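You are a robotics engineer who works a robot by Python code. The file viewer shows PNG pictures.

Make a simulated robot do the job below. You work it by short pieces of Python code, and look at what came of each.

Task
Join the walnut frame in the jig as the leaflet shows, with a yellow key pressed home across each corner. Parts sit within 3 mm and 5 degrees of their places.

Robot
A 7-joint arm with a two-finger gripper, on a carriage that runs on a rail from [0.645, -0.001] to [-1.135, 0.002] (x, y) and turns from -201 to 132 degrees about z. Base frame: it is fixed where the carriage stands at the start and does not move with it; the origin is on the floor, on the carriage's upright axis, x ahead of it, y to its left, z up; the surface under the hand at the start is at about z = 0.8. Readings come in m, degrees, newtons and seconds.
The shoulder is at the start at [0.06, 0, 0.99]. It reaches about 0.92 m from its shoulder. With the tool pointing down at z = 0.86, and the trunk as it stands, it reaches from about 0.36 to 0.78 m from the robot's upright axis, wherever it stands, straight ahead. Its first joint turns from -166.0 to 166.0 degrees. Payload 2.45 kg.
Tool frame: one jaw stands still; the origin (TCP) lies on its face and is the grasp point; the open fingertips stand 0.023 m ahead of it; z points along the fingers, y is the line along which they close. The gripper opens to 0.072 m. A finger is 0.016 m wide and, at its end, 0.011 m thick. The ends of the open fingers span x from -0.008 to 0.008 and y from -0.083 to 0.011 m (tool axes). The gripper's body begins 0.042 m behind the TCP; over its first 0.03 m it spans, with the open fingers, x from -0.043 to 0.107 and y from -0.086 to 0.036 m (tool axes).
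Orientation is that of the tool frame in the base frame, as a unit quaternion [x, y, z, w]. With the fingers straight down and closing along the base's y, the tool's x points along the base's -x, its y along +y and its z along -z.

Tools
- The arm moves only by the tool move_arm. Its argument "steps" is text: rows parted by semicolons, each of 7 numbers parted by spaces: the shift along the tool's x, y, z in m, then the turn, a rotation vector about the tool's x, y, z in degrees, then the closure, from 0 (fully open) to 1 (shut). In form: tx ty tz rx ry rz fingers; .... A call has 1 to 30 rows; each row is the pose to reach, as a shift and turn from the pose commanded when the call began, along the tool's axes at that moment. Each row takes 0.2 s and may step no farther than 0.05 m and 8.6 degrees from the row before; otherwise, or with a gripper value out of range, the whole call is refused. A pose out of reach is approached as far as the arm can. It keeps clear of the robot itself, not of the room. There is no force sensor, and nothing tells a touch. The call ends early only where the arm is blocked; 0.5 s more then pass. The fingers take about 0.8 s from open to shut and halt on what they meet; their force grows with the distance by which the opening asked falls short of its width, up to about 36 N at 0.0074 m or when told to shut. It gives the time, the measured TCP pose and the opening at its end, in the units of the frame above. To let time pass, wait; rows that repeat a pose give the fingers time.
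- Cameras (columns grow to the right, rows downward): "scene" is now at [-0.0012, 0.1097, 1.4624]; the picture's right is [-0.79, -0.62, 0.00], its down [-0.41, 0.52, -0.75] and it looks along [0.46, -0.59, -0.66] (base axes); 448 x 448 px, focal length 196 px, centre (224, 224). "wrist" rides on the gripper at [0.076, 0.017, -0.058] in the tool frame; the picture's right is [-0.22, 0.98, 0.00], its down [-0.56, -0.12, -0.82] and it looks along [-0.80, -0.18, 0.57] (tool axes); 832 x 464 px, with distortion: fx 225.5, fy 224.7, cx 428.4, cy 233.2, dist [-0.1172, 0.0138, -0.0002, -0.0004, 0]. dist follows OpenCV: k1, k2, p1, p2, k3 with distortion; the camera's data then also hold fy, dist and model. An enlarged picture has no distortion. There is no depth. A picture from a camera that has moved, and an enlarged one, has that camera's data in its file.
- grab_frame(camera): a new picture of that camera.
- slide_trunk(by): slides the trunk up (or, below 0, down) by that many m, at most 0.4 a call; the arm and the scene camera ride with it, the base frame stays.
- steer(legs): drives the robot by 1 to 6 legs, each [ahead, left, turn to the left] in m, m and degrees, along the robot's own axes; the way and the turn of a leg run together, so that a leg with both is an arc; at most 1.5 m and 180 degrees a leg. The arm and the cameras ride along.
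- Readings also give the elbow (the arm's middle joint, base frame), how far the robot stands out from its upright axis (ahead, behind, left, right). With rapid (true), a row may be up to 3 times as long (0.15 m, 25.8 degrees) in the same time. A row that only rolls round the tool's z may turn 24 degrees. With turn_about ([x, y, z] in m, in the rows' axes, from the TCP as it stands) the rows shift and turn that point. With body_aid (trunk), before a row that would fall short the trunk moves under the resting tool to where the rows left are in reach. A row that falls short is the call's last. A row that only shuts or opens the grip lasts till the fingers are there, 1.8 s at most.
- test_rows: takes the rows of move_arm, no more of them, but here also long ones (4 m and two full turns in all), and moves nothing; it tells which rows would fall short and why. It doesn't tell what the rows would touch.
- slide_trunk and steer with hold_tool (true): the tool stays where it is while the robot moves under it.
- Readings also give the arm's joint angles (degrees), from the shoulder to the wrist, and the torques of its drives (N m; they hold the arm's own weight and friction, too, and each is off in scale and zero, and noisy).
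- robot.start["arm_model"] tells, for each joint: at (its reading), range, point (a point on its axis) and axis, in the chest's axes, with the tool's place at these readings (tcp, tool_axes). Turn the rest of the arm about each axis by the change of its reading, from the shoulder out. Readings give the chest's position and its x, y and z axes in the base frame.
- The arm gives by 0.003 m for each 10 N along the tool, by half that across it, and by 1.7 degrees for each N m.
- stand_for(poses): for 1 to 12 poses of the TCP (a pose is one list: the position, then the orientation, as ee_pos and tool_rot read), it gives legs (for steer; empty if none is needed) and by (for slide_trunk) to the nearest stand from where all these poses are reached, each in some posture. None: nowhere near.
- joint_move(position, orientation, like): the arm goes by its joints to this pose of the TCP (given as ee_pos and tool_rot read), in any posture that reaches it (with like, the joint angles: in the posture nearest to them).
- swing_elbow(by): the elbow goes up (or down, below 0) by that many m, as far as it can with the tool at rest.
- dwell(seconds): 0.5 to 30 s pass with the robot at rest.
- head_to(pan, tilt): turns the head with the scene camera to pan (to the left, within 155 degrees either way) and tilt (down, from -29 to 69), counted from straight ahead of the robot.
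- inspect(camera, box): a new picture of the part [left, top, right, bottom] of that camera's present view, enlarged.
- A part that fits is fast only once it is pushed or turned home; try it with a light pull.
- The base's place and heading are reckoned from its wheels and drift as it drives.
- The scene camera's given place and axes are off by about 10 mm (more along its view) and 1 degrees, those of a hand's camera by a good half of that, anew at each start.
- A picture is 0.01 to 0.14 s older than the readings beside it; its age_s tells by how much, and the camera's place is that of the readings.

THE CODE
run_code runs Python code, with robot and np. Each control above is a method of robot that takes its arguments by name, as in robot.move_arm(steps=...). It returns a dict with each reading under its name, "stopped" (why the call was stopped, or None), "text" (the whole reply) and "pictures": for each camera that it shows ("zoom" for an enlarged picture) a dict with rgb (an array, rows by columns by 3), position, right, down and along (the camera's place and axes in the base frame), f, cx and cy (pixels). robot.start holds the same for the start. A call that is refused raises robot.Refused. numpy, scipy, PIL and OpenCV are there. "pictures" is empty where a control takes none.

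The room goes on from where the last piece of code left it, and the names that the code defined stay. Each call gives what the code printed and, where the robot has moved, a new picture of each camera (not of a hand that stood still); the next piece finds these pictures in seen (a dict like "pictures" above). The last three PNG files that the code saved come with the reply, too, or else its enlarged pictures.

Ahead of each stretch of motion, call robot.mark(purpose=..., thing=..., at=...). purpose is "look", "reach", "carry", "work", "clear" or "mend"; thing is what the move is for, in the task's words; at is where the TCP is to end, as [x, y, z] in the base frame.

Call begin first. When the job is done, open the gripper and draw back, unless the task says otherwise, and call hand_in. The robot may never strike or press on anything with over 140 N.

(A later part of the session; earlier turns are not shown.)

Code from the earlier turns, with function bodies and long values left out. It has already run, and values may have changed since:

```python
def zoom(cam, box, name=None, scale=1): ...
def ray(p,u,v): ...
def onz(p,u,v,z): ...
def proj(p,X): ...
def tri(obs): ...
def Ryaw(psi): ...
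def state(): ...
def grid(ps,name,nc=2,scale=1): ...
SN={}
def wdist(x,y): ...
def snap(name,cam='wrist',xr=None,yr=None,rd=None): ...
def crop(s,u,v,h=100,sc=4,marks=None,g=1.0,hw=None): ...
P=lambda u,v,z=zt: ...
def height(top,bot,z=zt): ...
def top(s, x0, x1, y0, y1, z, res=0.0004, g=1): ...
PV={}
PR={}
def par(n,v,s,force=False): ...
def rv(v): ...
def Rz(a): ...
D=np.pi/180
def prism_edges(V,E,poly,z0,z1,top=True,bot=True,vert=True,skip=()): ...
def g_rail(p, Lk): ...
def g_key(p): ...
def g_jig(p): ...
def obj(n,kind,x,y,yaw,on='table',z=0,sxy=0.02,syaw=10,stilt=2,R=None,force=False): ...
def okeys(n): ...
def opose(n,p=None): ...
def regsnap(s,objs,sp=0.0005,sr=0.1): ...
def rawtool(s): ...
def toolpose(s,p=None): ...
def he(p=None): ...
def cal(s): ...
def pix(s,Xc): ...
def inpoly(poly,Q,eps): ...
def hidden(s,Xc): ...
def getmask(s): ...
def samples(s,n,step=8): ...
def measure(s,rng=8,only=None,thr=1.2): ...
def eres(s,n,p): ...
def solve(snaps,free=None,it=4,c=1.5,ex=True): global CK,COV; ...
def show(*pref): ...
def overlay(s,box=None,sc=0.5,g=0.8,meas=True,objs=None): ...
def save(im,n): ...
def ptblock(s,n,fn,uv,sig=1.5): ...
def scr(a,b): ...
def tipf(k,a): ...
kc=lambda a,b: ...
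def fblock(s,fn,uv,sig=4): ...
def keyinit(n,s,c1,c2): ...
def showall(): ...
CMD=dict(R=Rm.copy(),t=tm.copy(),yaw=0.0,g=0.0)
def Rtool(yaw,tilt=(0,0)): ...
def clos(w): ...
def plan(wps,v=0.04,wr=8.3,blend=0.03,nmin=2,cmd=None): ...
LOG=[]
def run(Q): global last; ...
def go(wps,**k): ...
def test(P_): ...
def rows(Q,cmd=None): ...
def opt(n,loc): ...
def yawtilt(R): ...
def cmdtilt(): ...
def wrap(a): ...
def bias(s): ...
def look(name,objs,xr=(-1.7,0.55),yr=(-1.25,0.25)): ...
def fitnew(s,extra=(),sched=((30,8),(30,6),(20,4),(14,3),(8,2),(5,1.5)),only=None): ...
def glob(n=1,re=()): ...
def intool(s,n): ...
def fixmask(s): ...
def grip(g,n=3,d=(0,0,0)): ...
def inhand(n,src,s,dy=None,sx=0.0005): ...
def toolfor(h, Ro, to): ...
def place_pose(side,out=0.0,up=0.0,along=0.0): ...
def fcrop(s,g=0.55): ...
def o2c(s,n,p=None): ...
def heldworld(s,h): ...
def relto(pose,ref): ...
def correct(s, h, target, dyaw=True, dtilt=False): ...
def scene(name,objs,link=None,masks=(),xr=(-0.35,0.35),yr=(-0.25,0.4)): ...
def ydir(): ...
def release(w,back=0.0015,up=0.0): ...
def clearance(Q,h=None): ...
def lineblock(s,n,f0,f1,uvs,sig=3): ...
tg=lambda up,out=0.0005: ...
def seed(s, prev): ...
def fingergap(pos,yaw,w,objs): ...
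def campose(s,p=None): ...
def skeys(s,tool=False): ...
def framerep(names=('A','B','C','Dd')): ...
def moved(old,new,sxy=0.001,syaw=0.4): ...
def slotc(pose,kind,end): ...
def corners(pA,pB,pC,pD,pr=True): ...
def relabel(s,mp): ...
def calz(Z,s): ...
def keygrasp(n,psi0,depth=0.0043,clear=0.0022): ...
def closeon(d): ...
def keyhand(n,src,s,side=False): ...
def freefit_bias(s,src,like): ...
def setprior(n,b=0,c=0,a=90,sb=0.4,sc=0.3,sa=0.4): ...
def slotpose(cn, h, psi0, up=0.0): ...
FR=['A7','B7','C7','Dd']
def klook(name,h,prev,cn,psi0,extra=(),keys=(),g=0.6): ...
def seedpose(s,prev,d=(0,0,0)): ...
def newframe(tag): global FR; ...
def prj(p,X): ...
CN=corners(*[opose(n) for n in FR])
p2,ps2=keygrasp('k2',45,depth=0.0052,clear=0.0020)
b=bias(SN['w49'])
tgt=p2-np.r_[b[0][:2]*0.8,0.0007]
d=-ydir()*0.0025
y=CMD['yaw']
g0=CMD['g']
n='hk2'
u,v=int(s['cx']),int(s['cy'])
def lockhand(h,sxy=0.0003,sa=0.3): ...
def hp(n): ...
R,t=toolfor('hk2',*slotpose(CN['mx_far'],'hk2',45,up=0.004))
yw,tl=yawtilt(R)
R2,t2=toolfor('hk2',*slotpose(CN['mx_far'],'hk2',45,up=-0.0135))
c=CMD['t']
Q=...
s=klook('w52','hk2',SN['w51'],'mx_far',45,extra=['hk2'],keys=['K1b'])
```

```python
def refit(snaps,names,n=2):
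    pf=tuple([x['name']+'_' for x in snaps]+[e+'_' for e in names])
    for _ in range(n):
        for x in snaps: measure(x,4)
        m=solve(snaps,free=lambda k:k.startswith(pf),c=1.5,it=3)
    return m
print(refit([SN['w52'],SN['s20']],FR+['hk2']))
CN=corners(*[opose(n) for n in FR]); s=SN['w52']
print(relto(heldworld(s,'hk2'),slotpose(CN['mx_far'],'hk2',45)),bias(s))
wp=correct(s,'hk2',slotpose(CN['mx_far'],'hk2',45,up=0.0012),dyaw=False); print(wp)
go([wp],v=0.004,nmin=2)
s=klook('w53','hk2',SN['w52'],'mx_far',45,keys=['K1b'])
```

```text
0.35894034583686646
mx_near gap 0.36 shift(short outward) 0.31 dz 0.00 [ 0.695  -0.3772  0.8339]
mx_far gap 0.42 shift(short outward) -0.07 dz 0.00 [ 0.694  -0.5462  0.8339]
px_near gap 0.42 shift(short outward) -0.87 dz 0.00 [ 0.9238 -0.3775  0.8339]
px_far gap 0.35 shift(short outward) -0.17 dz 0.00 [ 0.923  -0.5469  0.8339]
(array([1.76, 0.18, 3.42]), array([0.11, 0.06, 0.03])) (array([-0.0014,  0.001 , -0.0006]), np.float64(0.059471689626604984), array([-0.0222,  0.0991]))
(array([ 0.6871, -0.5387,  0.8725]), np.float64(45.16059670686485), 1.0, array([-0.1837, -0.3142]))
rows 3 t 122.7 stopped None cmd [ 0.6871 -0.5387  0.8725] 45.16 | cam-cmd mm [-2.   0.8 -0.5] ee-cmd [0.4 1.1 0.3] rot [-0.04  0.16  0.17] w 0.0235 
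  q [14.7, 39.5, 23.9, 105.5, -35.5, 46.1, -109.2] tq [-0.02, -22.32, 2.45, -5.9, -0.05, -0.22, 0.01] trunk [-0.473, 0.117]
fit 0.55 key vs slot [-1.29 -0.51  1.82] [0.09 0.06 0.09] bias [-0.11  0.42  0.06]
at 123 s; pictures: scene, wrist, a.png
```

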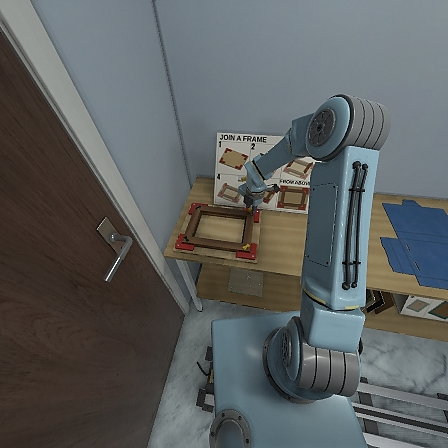

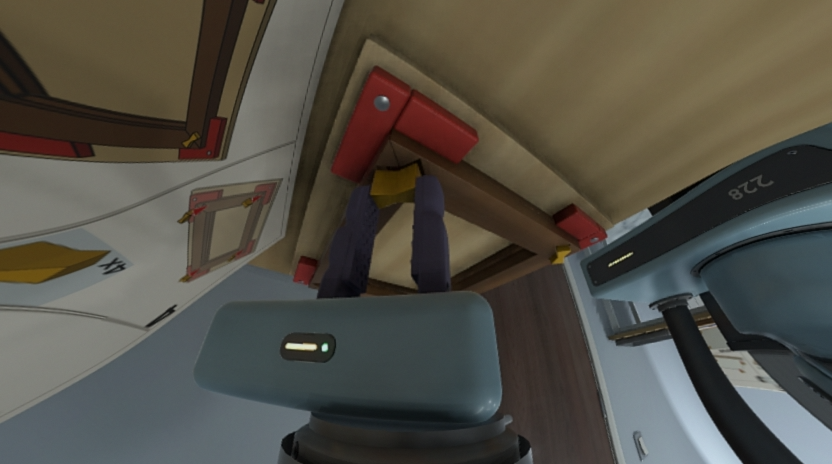

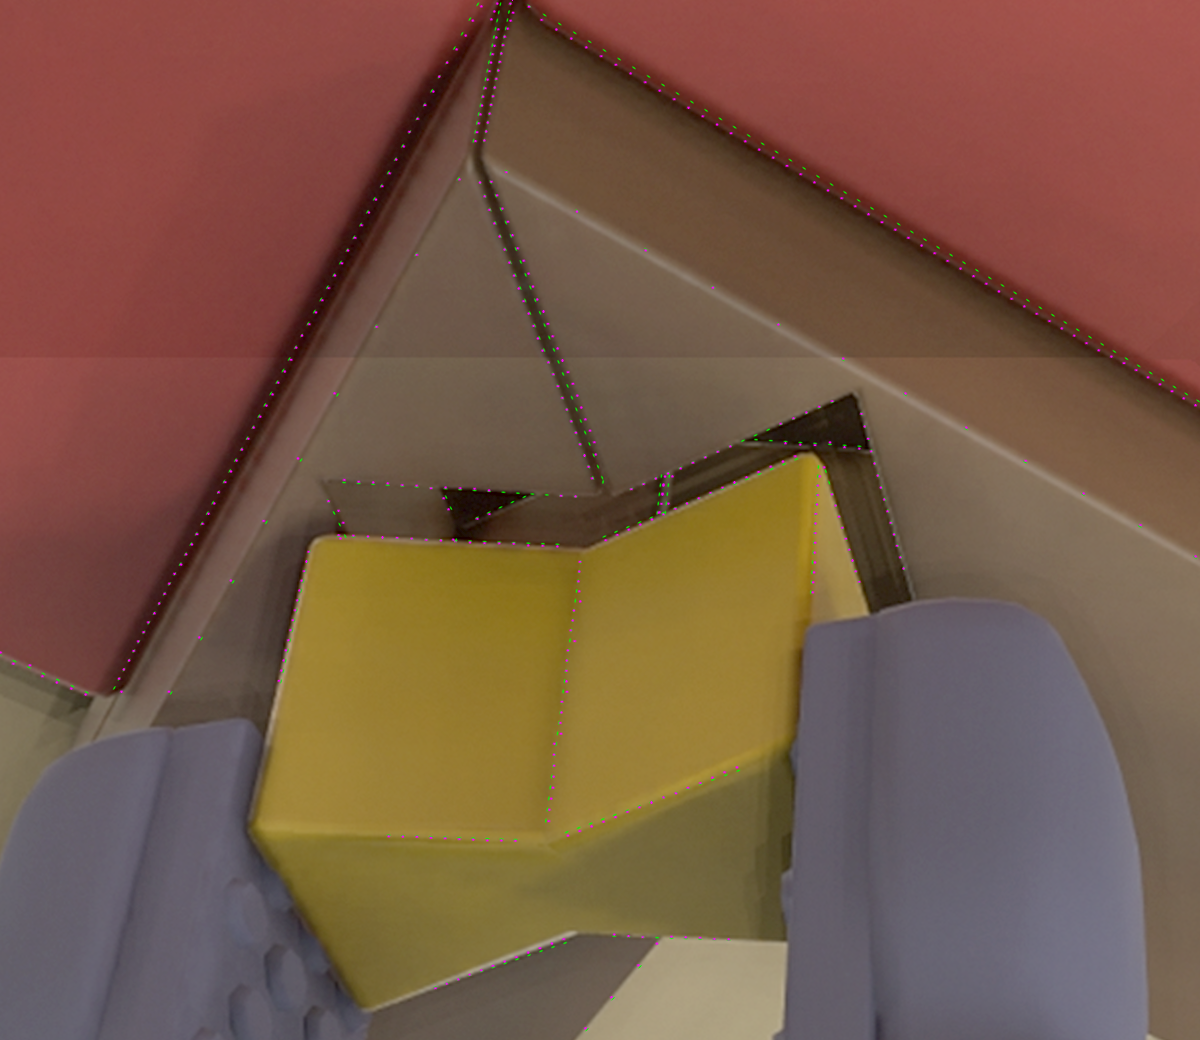

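```python
s=SN['w53']
wp=correct(s,'hk2',slotpose(CN['mx_far'],'hk2',45,up=0.0006),dyaw=False); print(wp)
wp=(wp[0]+[0.0001,0.0001,0],)+wp[1:]
go([wp],v=0.004,nmin=2)
s=klook('w54','hk2',SN['w53'],'mx_far',45,keys=['K1b'])
```

```text
(array([ 0.6858, -0.5381,  0.8713]), np.float64(45.16059670686485), 1.0, array([-0.1837, -0.3142]))
rows 2 t 123.2 stopped None cmd [ 0.6859 -0.538   0.8713] 45.16 | cam-cmd mm [-0.7 -0.8 -0.3] ee-cmd [ 0.6  0.1 -0.7] rot [-0.03  0.03  0.05] w 0.0235 
  q [14.7, 39.6, 23.8, 105.5, -35.5, 45.9, -109.1] tq [0.48, -22.63, 2.89, -5.48, 0.05, -0.22, -0.06] trunk [-0.473, 0.117]
fit 0.53 key vs slot [-0.79  0.34  0.61] [0.08 0.06 0.08] bias [ 0.1  -0.48  0.07]
at 123 s; pictures: scene, wrist, a.png
```

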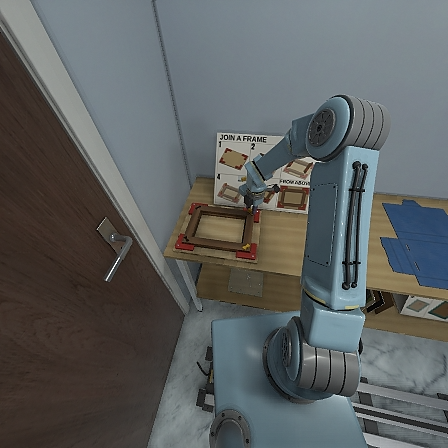

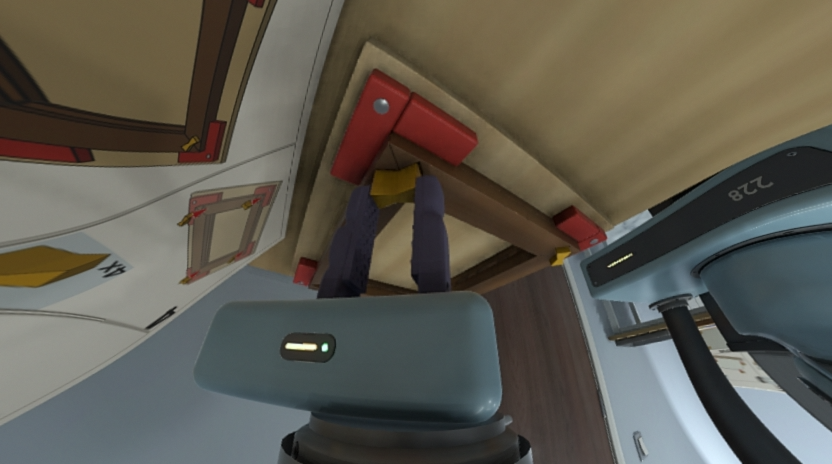

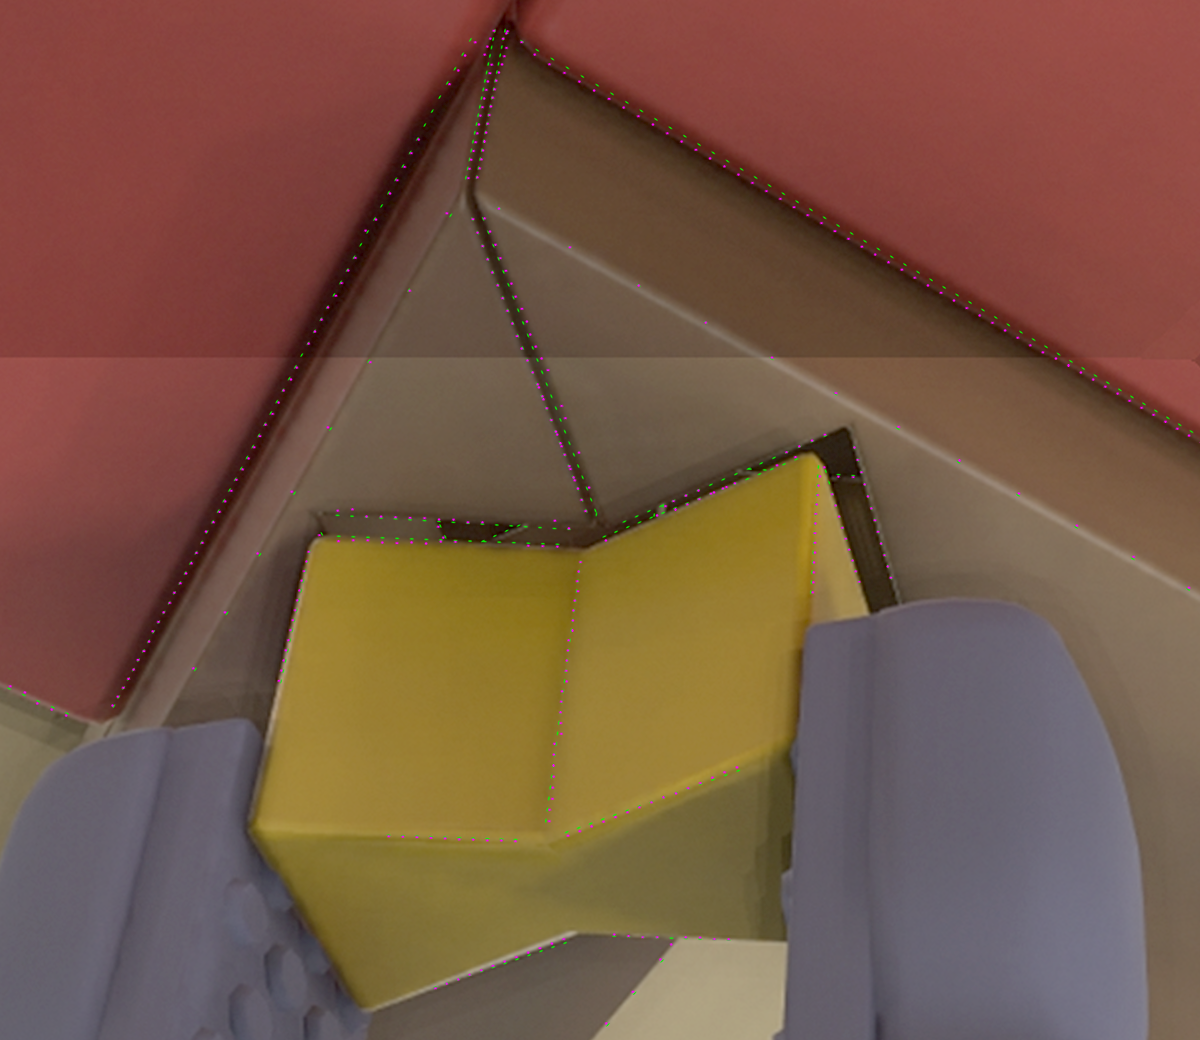

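```python
tl=cmdtilt(); y=CMD['yaw']; t=CMD['t']+[-0.0003,0.0006,0]
run(np.array([np.r_[t+[0,0,-0.0002],y,1,tl],np.r_[t+[0,0,-0.001],y,1,tl],np.r_[t+[0,0,-0.0025],y,1,tl],np.r_[t+[0,0,-0.0045],y,1,tl]]))
s=klook('w55','hk2',SN['w54'],'mx_far',45,keys=['K1b'])
```

```text
rows 4 t 124.3 stopped None cmd [ 0.6856 -0.5374  0.8668] 45.16 | cam-cmd mm [-0.3 -0.   0. ] ee-cmd [-0.5  0.1  0.7] rot [-0.15  0.09  0.18] w 0.0235 
  q [14.6, 39.9, 23.6, 105.9, -35.6, 45.1, -108.7] tq [0.27, -22.35, 2.62, -5.44, -0.06, -0.22, 0.02] trunk [-0.473, 0.117]
fit 0.49 key vs slot [ 0.02 -0.18 -3.69] [0.12 0.07 0.12] bias [ 0.21 -0.12  0.27]
at 124 s; pictures: scene, wrist, a.png
```

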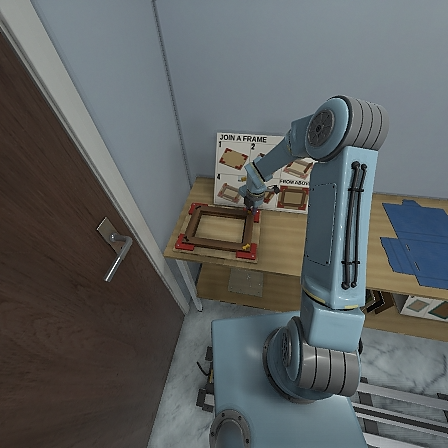

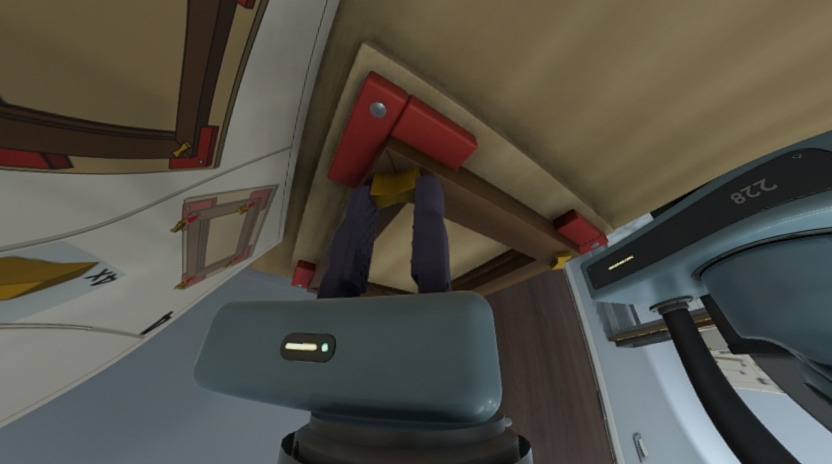

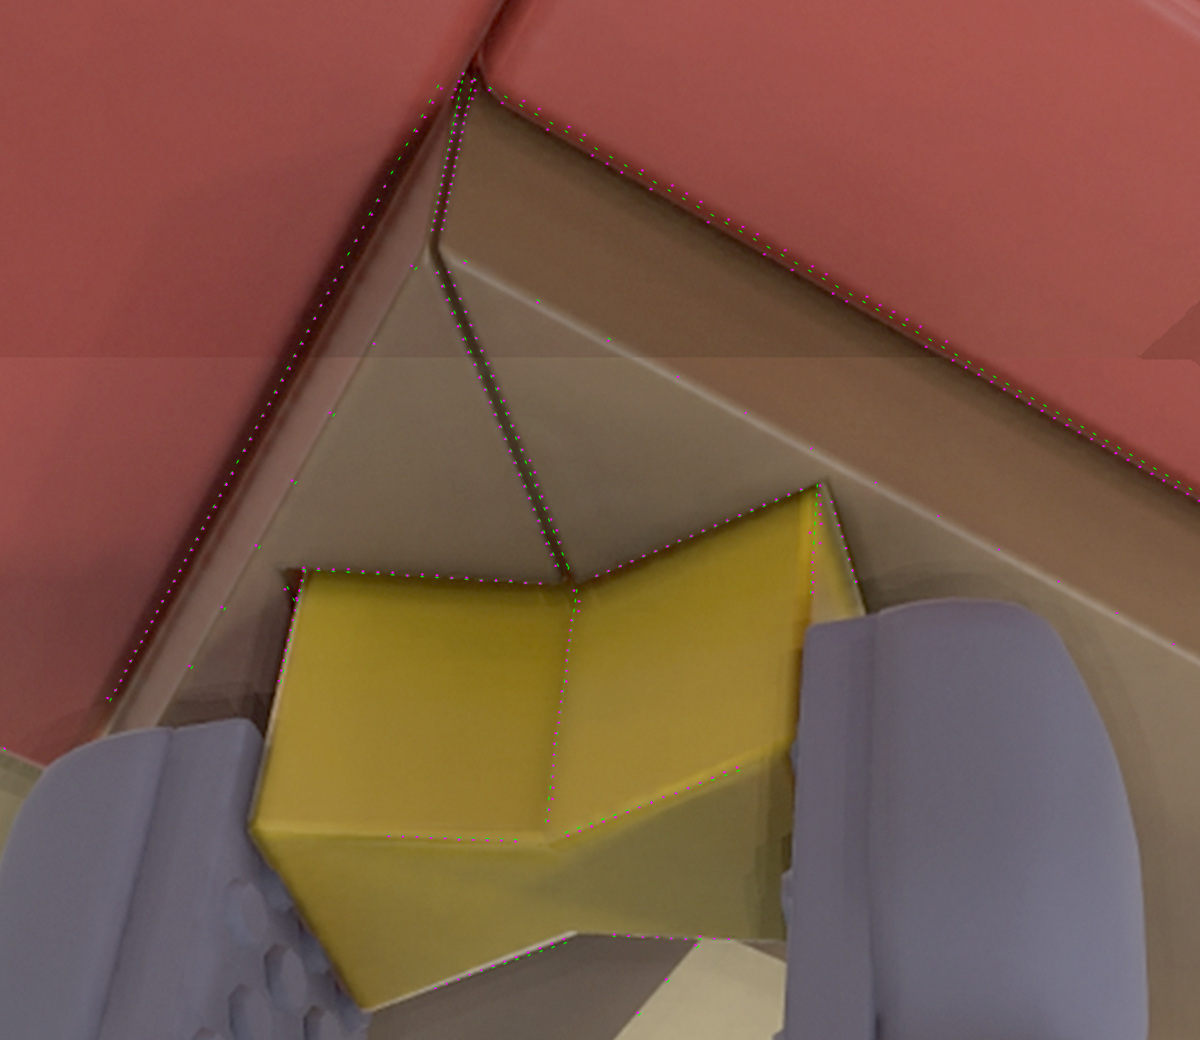

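```python
def sink_and_cover(zs,wopen,ycen,back=0.0013,ztop=0.8685):
    tl=cmdtilt(); y=CMD['yaw']; t=CMD['t'].copy(); u=ydir().copy(); u[2]=0; g=clos(wopen)
    P_=lambda dy,z:np.r_[(t+u*dy)[:2],z]
    Q=[np.r_[P_(0,z),y,1,tl] for z in zs]; z0=zs[-1]
    Q+=[np.r_[P_(0,z0),y,g,tl],np.r_[P_(0.5*back,z0),y,g,tl],np.r_[P_(back,z0+0.002),y,g,tl],np.r_[P_(back,ztop-0.002),y,g,tl],np.r_[P_(back,ztop+0.001),y,g,tl]]
    r=run(np.array(Q))
    return P_(ycen,ztop),y,tl
pc,y,tl=sink_and_cover([0.8640,0.8605,0.8578],0.030,-0.0117)
robot.mark(purpose='work',thing='second yellow key',at=[float(pc[0]),float(pc[1]),0.862])
run(np.array([np.r_[(pc+CMD['t'])/2,y,0.85,tl],np.r_[pc,y,1,tl],np.r_[pc,y,1,tl]]))
Rk,tk=slotpose(CN['mx_far'],'hk2',45,up=-0.0135)
obj('K2','K',tk[0],tk[1],np.degrees(np.arctan2(Rk[1,0],Rk[0,0])),on='free',z=tk[2],sxy=0.001,syaw=1,stilt=1,force=True)
def plook(name,K,prev,extra=(),keys=(),d=None,g=0.6):
    s=look(name,[K,'J']+FR+list(keys),xr=(-1.0,1.2),yr=(-1.25,0.25))
    if d is None: seed(s,prev)
    else: seedpose(s,prev,d)
    fitnew(s,[],sched=((20,5),(14,3),(8,2)),only=['J']+FR)
    m=fitnew(s,[K]+list(extra),sched=((14,3),(8,2),(5,1.5)))
    print('fit',round(m,2),'TCP',np.round(toolpose(s)[1],4),'bias',np.round(bias(s)[0]*1e3,2),'key',np.round(opose(K)[1],4),'in tool',intool(s,K))
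    u,v=int(s['cx']),int(s['cy']); save(overlay(s,[u-475,v-700,u+125,v-180],sc=2,g=g),'a.png'); return s
s=plook('w56','K2',SN['w55'],keys=['K1b'])
```

```text
rows 8 t 126.6 stopped None cmd [ 0.6847 -0.5365  0.8695] 45.16 | cam-cmd mm [-0.2 -1.4 -0.4] ee-cmd [ 0.2 -0.2 -2. ] rot [0.   0.19 0.17] w 0.0297 
  q [14.8, 39.6, 23.7, 106.0, -35.6, 45.4, -108.8] tq [0.66, -22.57, 2.95, -5.34, 0.06, -0.07, -0.07] trunk [-0.473, 0.117]
rows 3 t 127.3 stopped None cmd [ 0.6939 -0.5457  0.8685] 45.16 | cam-cmd mm [ 1.  -0.2 -0.5] ee-cmd [ 2.8 -0.  -1. ] rot [0.02 0.23 0.11] w 0.0004 
  q [13.6, 40.9, 23.6, 103.4, -35.9, 46.9, -108.9] tq [0.48, -22.98, 2.85, -5.66, 0.03, -0.19, -0.03] trunk [-0.473, 0.117]
fit 0.54 TCP [ 0.6955 -0.5459  0.8676] bias [ 1.59 -0.27 -0.87] key [ 0.6927 -0.5473  0.8224] in tool (array([-0.003 ,  0.0012, -0.0452]), array([-1.5173,  0.4152, 89.8259]))
at 127 s; pictures: scene, wrist, a.png
```

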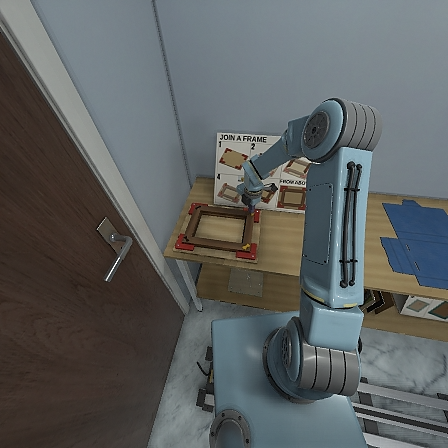

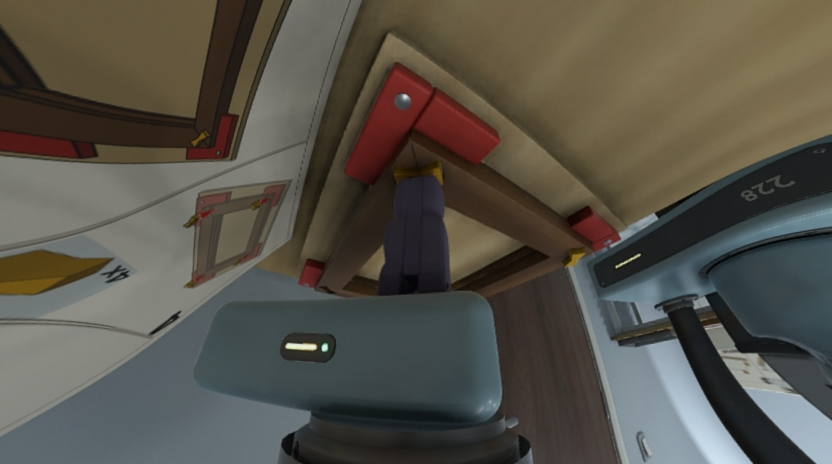

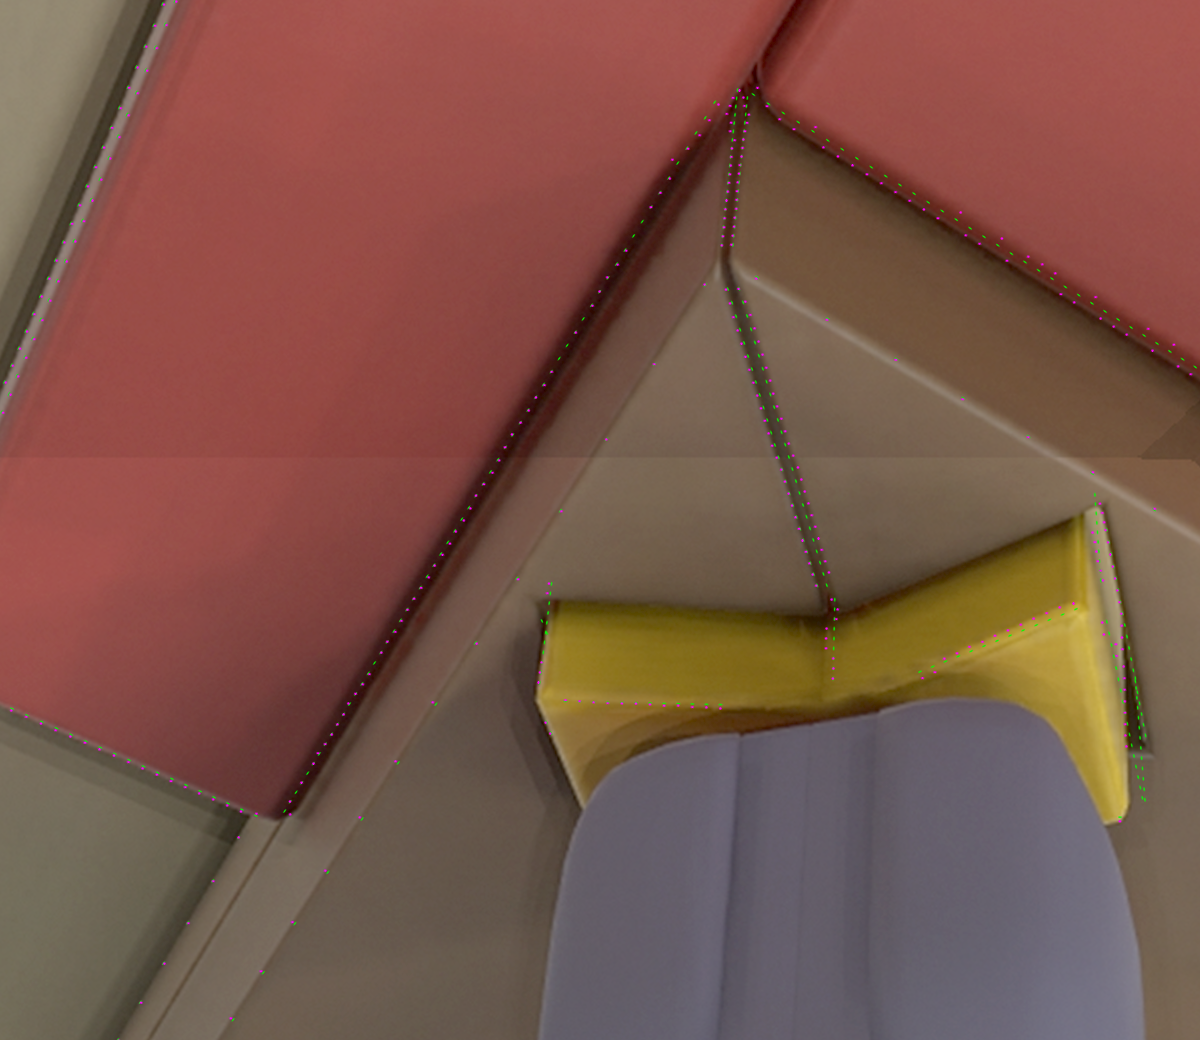

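```python
for L in LOG[-20:]:
    r=L['rd']; print(r['t'],np.round(L['cmd']['t'],4),round(L['cmd']['g'],2),np.round(r['ee_pos'],4),r['stopped'],r['joint torques'])
```

```text
98.9 [ 0.7033 -0.3679  0.8491] 1.0 [ 0.7029 -0.3684  0.8582] None [0.19, -7.48, 0.67, -0.78, 0.04, -0.35, -0.06]
100.2 [ 0.7033 -0.3679  0.8598] 1.0 [ 0.7054 -0.369   0.8612] None [0.0, -16.74, 0.25, -3.95, -0.11, 0.01, -0.02]
101.5 [ 0.7031 -0.3677  0.8426] 1.0 [ 0.7049 -0.3686  0.8573] None [0.24, -1.2, 1.01, 1.09, 0.01, -0.42, -0.04]
102.7 [ 0.7031 -0.3677  0.8593] 1.0 [ 0.704  -0.3682  0.8596] None [0.05, -17.04, 0.47, -3.64, -0.09, 0.18, -0.05]
104.9 [ 0.6942 -0.3761  0.8658] 1.0 [ 0.6952 -0.3772  0.8663] None [-0.09, -16.47, 0.06, -3.74, -0.02, -0.11, 0.01]
106.0 [ 0.6939 -0.3753  0.8502] 1.0 [ 0.6952 -0.3764  0.8631] None [0.98, -3.55, 0.04, 0.37, -0.13, -0.32, -0.07]
106.7 [ 0.6939 -0.3753  0.844 ] 1.0 [ 0.6952 -0.3764  0.863 ] None [0.93, 3.94, -0.2, 2.33, -0.12, -0.55, 0.01]
108.6 [ 0.7037 -0.3665  0.858 ] 0.58 [ 0.7041 -0.365   0.8586] None [-0.03, -16.23, 0.16, -3.88, 0.03, -0.11, 0.01]
110.4 [ 0.7032 -0.367   0.8605] 1.0 [ 0.7047 -0.3664  0.8599] None [-0.89, -16.92, 1.23, -4.35, 0.1, -0.15, 0.01]
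111.2 [ 0.7024 -0.3677  0.8608] 1.0 [ 0.7044 -0.3678  0.8609] None [0.76, -16.47, 0.5, -3.86, 0.09, -0.24, -0.03]
113.3 [ 0.7034 -0.3668  0.883 ] 0.58 [ 0.7035 -0.3671  0.8833] None [0.62, -15.73, 0.66, -4.41, -0.04, -0.08, -0.06]
116.4 [ 0.2694 -0.5557  0.8588] 0.53 [ 0.2708 -0.558   0.8599] None [-0.07, -25.01, 2.89, -6.15, 0.04, -0.13, 0.0]
117.4 [ 0.2695 -0.5543  0.8364] 0.53 [ 0.2703 -0.5542  0.8364] None [0.44, -25.88, 3.12, -5.61, 0.08, -0.15, 0.01]
118.8 [ 0.2713 -0.5561  0.8364] 1.0 [ 0.2733 -0.5548  0.8366] None [0.41, -25.55, 3.22, -5.96, 0.09, -0.1, -0.02]
121.8 [ 0.6857 -0.5376  0.8747] 1.0 [ 0.6844 -0.5365  0.8741] None [0.49, -22.84, 2.8, -5.52, -0.01, -0.23, -0.02]
122.7 [ 0.6871 -0.5387  0.8725] 1.0 [ 0.6875 -0.5376  0.8728] None [-0.02, -22.32, 2.45, -5.9, -0.05, -0.22, 0.01]
123.2 [ 0.6859 -0.538   0.8713] 1.0 [ 0.6865 -0.5379  0.8706] None [0.48, -22.63, 2.89, -5.48, 0.05, -0.22, -0.06]
124.3 [ 0.6856 -0.5374  0.8668] 1.0 [ 0.6851 -0.5373  0.8675] None [0.27, -22.35, 2.62, -5.44, -0.06, -0.22, 0.02]
126.6 [ 0.6847 -0.5365  0.8695] 0.58 [ 0.6849 -0.5367  0.8675] None [0.66, -22.57, 2.95, -5.34, 0.06, -0.07, -0.07]
127.3 [ 0.6939 -0.5457  0.8685] 1.0 [ 0.6967 -0.5457  0.8675] None [0.48, -22.98, 2.85, -5.66, 0.03, -0.19, -0.03]
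at 127 s; pictures: none, as the robot has not moved
```

```python
def press(xy,zs=(0.8630,0.8570,0.8500,0.8440,0.8440,0.8440)):
    tl=cmdtilt(); y=CMD['yaw']
    return run(np.array([np.r_[xy,z,y,1,tl] for z in zs]))
press(CMD['t'][:2]+[-0.0008,0.0])
s=plook('w57','K2',SN['w56'],keys=['K1b'],d=(-0.0008,0,-0.0045))
u,v=int(s['cx']),int(s['cy']); save(overlay(s,[u-475,v-700,u+125,v-180],sc=2,g=0.6,objs=[]),'b.png')
```

```text
rows 6 t 128.6 stopped None cmd [ 0.6931 -0.5457  0.844 ] 45.16 | cam-cmd mm [ 0.5 -0.2 18.6] ee-cmd [ 2.3  0.5 19.2] rot [-0.59  0.05  0.09] w 0.0004 
  q [13.4, 41.6, 23.3, 103.5, -36.2, 45.7, -108.1] tq [0.56, -0.87, -1.05, 2.07, -0.15, -0.69, -0.06] trunk [-0.473, 0.117]
fit 0.54 TCP [ 0.6946 -0.5456  0.8632] bias [ 1.55  0.09 19.2 ] key [ 0.693  -0.5467  0.8204] in tool (array([-0.0017,  0.0008, -0.0428]), array([-0.8421,  0.2512, 88.3455]))
at 129 s; pictures: scene, wrist, a.png, b.png
```

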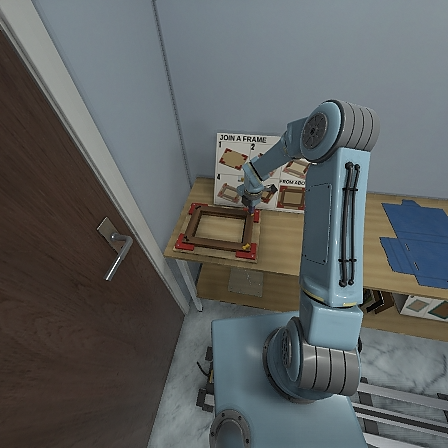

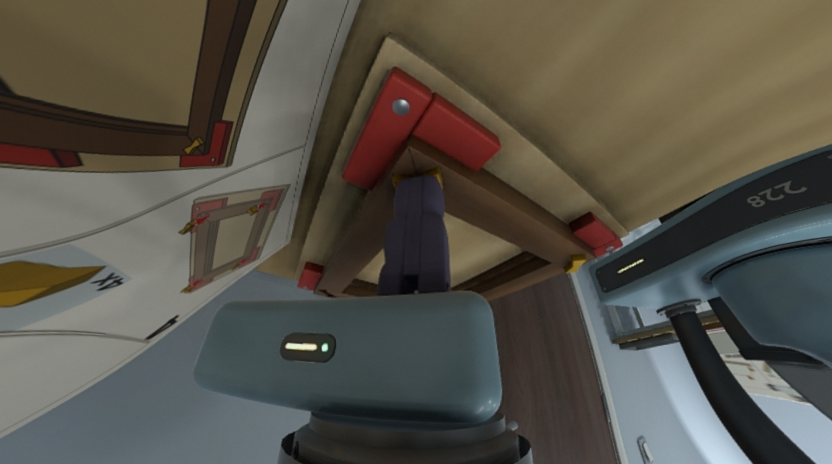

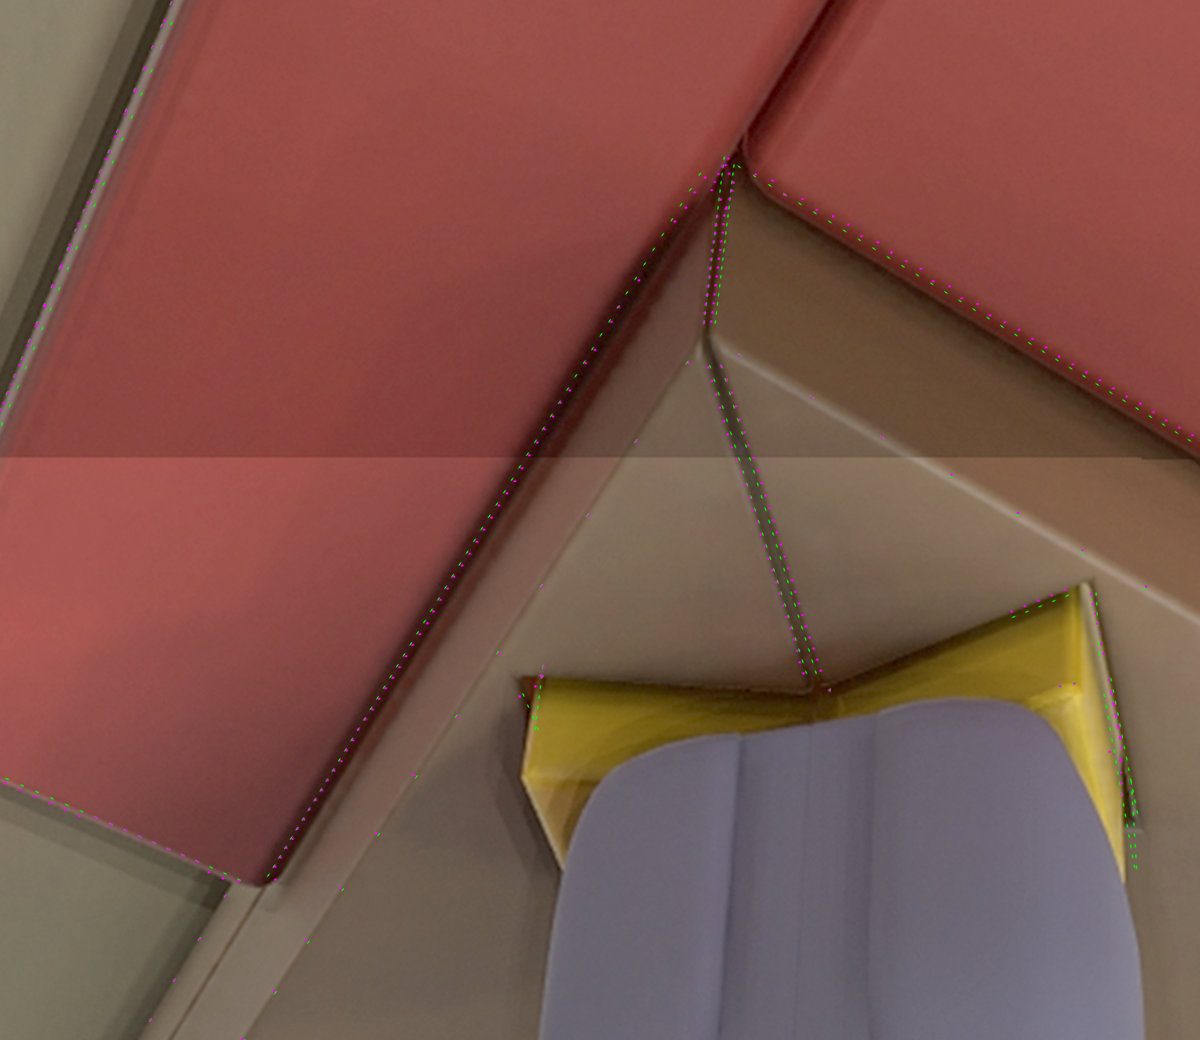

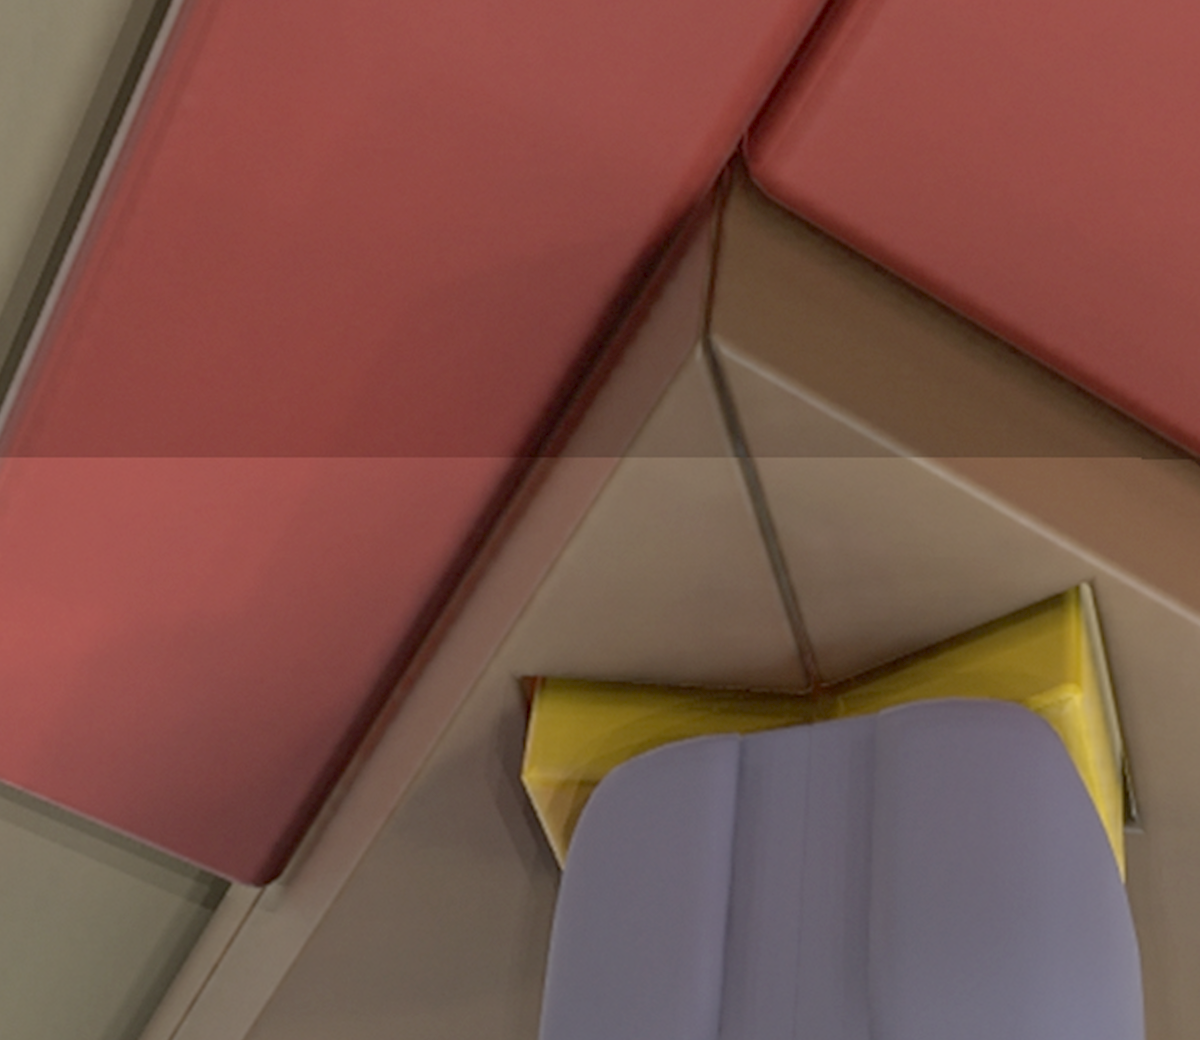

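```python
press(CMD['t'][:2],zs=(0.8405,0.8383,0.8383,0.8383))
s=plook('w58','K2',SN['w57'],keys=['K1b'],d=(0,0,0))
def cmpview(names,X,half=(150,130),sc=2.4,g=0.55):
    ims=[]
    for nm in names:
        q=SN[nm]; R,t=o2c(q,'J'); Rj,tj=opose('J'); uv=pix(q,(R@(Rj.T@(np.array(X)-tj))+t)[None])[0]
        ims.append(overlay(q,[uv[0]-half[0],uv[1]-half[1],uv[0]+half[0],uv[1]+half[1]],sc=sc,g=g,objs=[])[:int(2*half[1]*sc)-4,:int(2*half[0]*sc)-4])
    return np.hstack(ims)
X=CN['mx_far']['c']+CN['mx_far']['m']*0.007
save(cmpview(['w56','w57'],X,half=(190,200),sc=2),'a.png'); save(cmpview(['w57','w58'],X,half=(190,200),sc=2),'b.png')
```

```text
rows 4 t 129.5 stopped None cmd [ 0.6931 -0.5457  0.8383] 45.16 | cam-cmd mm [ 1.3  0.6 25.3] ee-cmd [ 2.3  0.5 24.8] rot [-0.57  0.06  0.12] w 0.0004 
  q [13.3, 41.6, 23.2, 103.5, -36.2, 45.5, -107.9] tq [0.28, 5.97, -2.0, 4.49, -0.17, -0.93, -0.03] trunk [-0.473, 0.117]
fit 0.57 TCP [ 0.6947 -0.5455  0.8631] bias [ 1.6   0.18 24.76] key [ 0.693  -0.5467  0.8203] in tool (array([-0.0018,  0.001 , -0.0428]), array([-0.6711, -0.0936, 88.4042]))
at 130 s; pictures: scene, wrist, a.png, b.png
```

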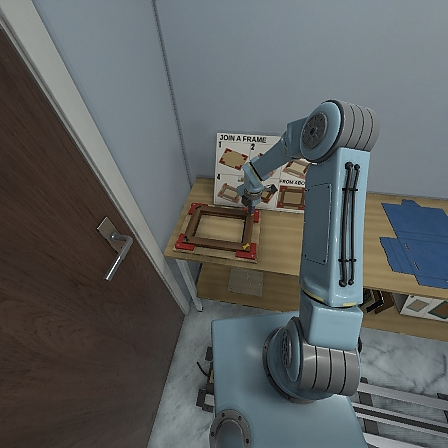

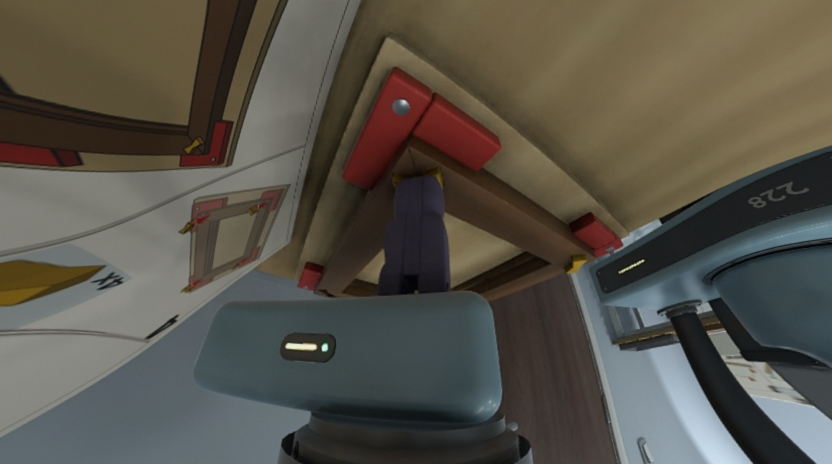

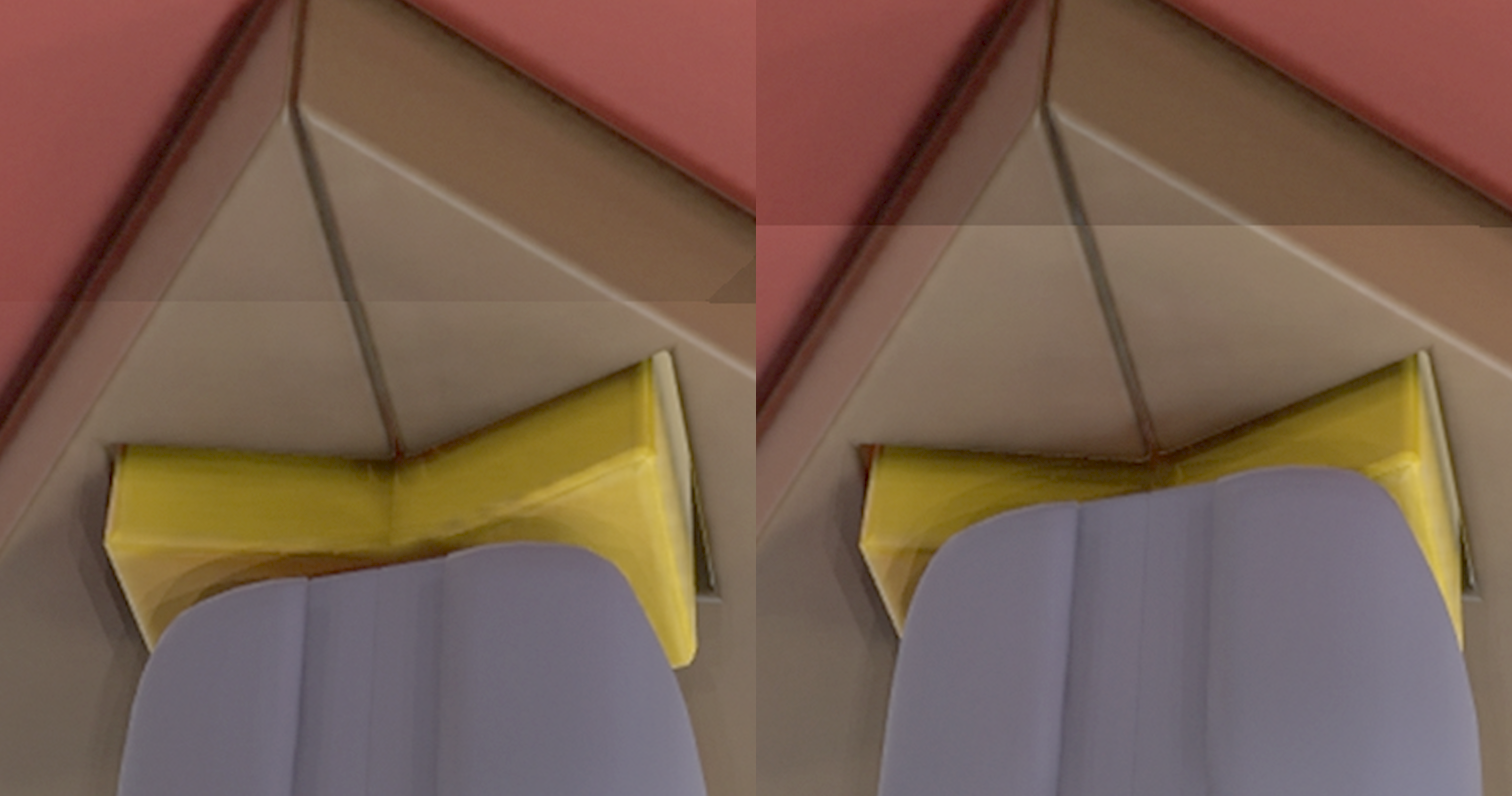

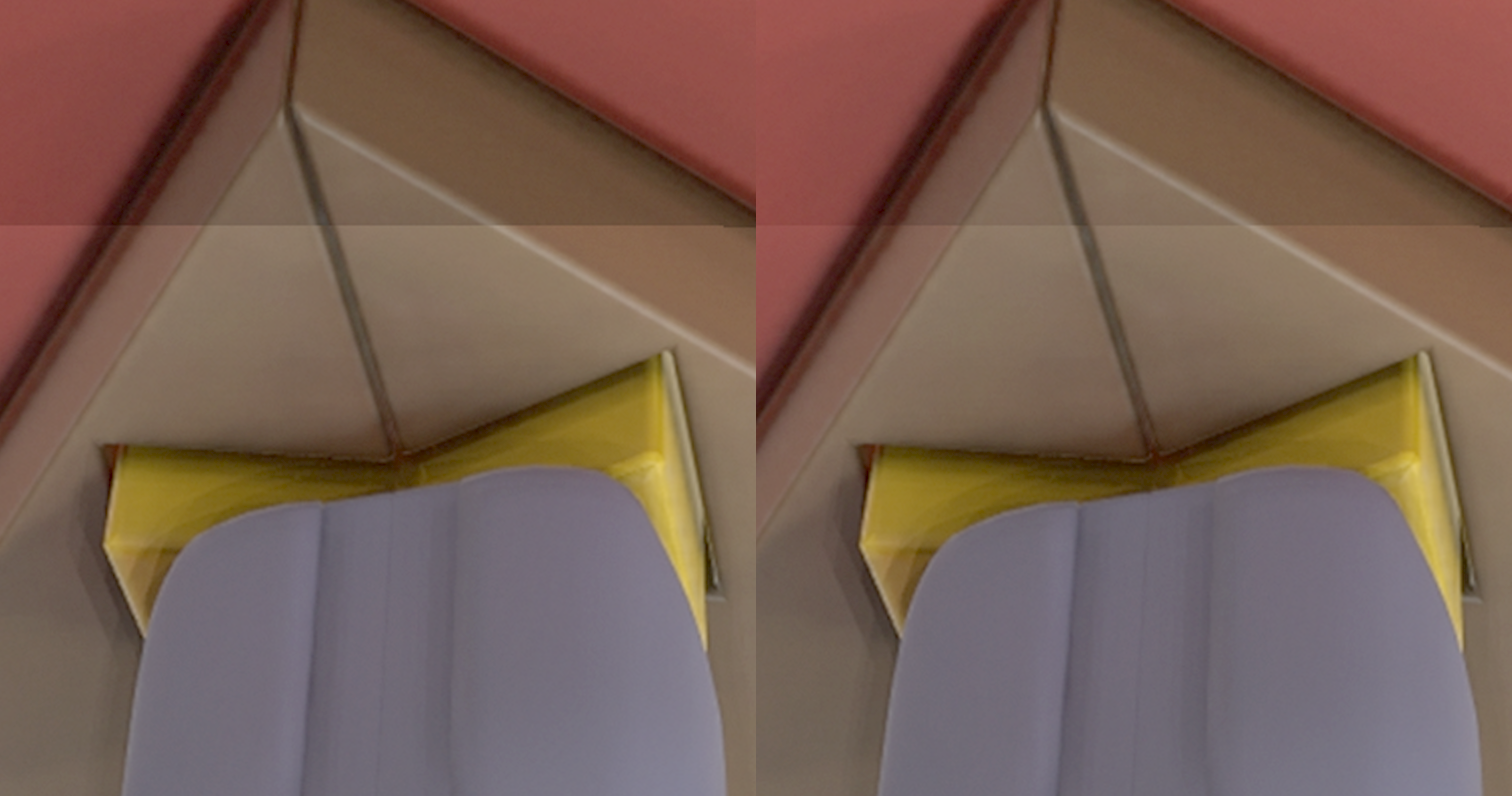

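```python
robot.mark(purpose='clear',thing='second yellow key',at=[0.690,-0.541,0.885])
tl=cmdtilt(); y=CMD['yaw']; xy=CMD['t'][:2]; u=ydir()[:2]
run(np.array([np.r_[xy,0.850,y,1,tl],np.r_[xy,0.862,y,1,tl],np.r_[xy,0.870,y,1,tl],np.r_[xy+0.005*u,0.878,y,clos(0.012),tl],np.r_[xy+0.011*u,0.884,y,clos(0.024),tl]]))
newframe('10')
for k in('_x','_y','_z'): PV['K2'+k]=PR['K2'+k][0]
s=look('w59',['K2','J']+FR+['K1b'],xr=(-1.0,1.2),yr=(-1.25,0.25)); seed(s,SN['w55'])
fitnew(s,[],sched=((20,5),(14,3),(8,2)),only=['J']+FR)
print(fitnew(s,['K2']+FR,sched=((14,3),(8,2),(5,1.5),(4,1.5))))
CN=corners(*[opose(n) for n in FR]); print(opose('K2')[1])
u,v=int(s['cx']),int(s['cy']); save(overlay(s,[u-425,v-800,u+75,v-380],sc=2.6,g=0.6),'a.png'); save(overlay(s,[u-425,v-800,u+75,v-380],sc=2.6,g=0.6,objs=[]),'b.png')
```

```text
rows 5 t 131.1 stopped None cmd [ 0.6853 -0.5379  0.884 ] 45.16 | cam-cmd mm [ 0.2 -0.   0.7] ee-cmd [0.2 0.  2.3] rot [-0.06  0.13  0.16] w 0.0239 
  q [15.3, 38.2, 24.6, 105.3, -35.3, 48.0, -110.3] tq [0.09, -21.54, 2.56, -6.07, -0.06, -0.09, -0.02] trunk [-0.473, 0.117]
0.4694748904098654
mx_near gap 0.39 shift(short outward) 0.18 dz 0.00 [ 0.6949 -0.3775  0.8339]
mx_far gap 0.30 shift(short outward) -0.09 dz 0.00 [ 0.6939 -0.5464  0.8339]
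px_near gap 0.54 shift(short outward) -0.91 dz 0.00 [ 0.9238 -0.3774  0.8339]
px_far gap 0.43 shift(short outward) -0.09 dz 0.00 [ 0.9228 -0.5469  0.8339]
[ 0.694  -0.5462  0.8204]
at 131 s; pictures: scene, wrist, a.png, b.png
```

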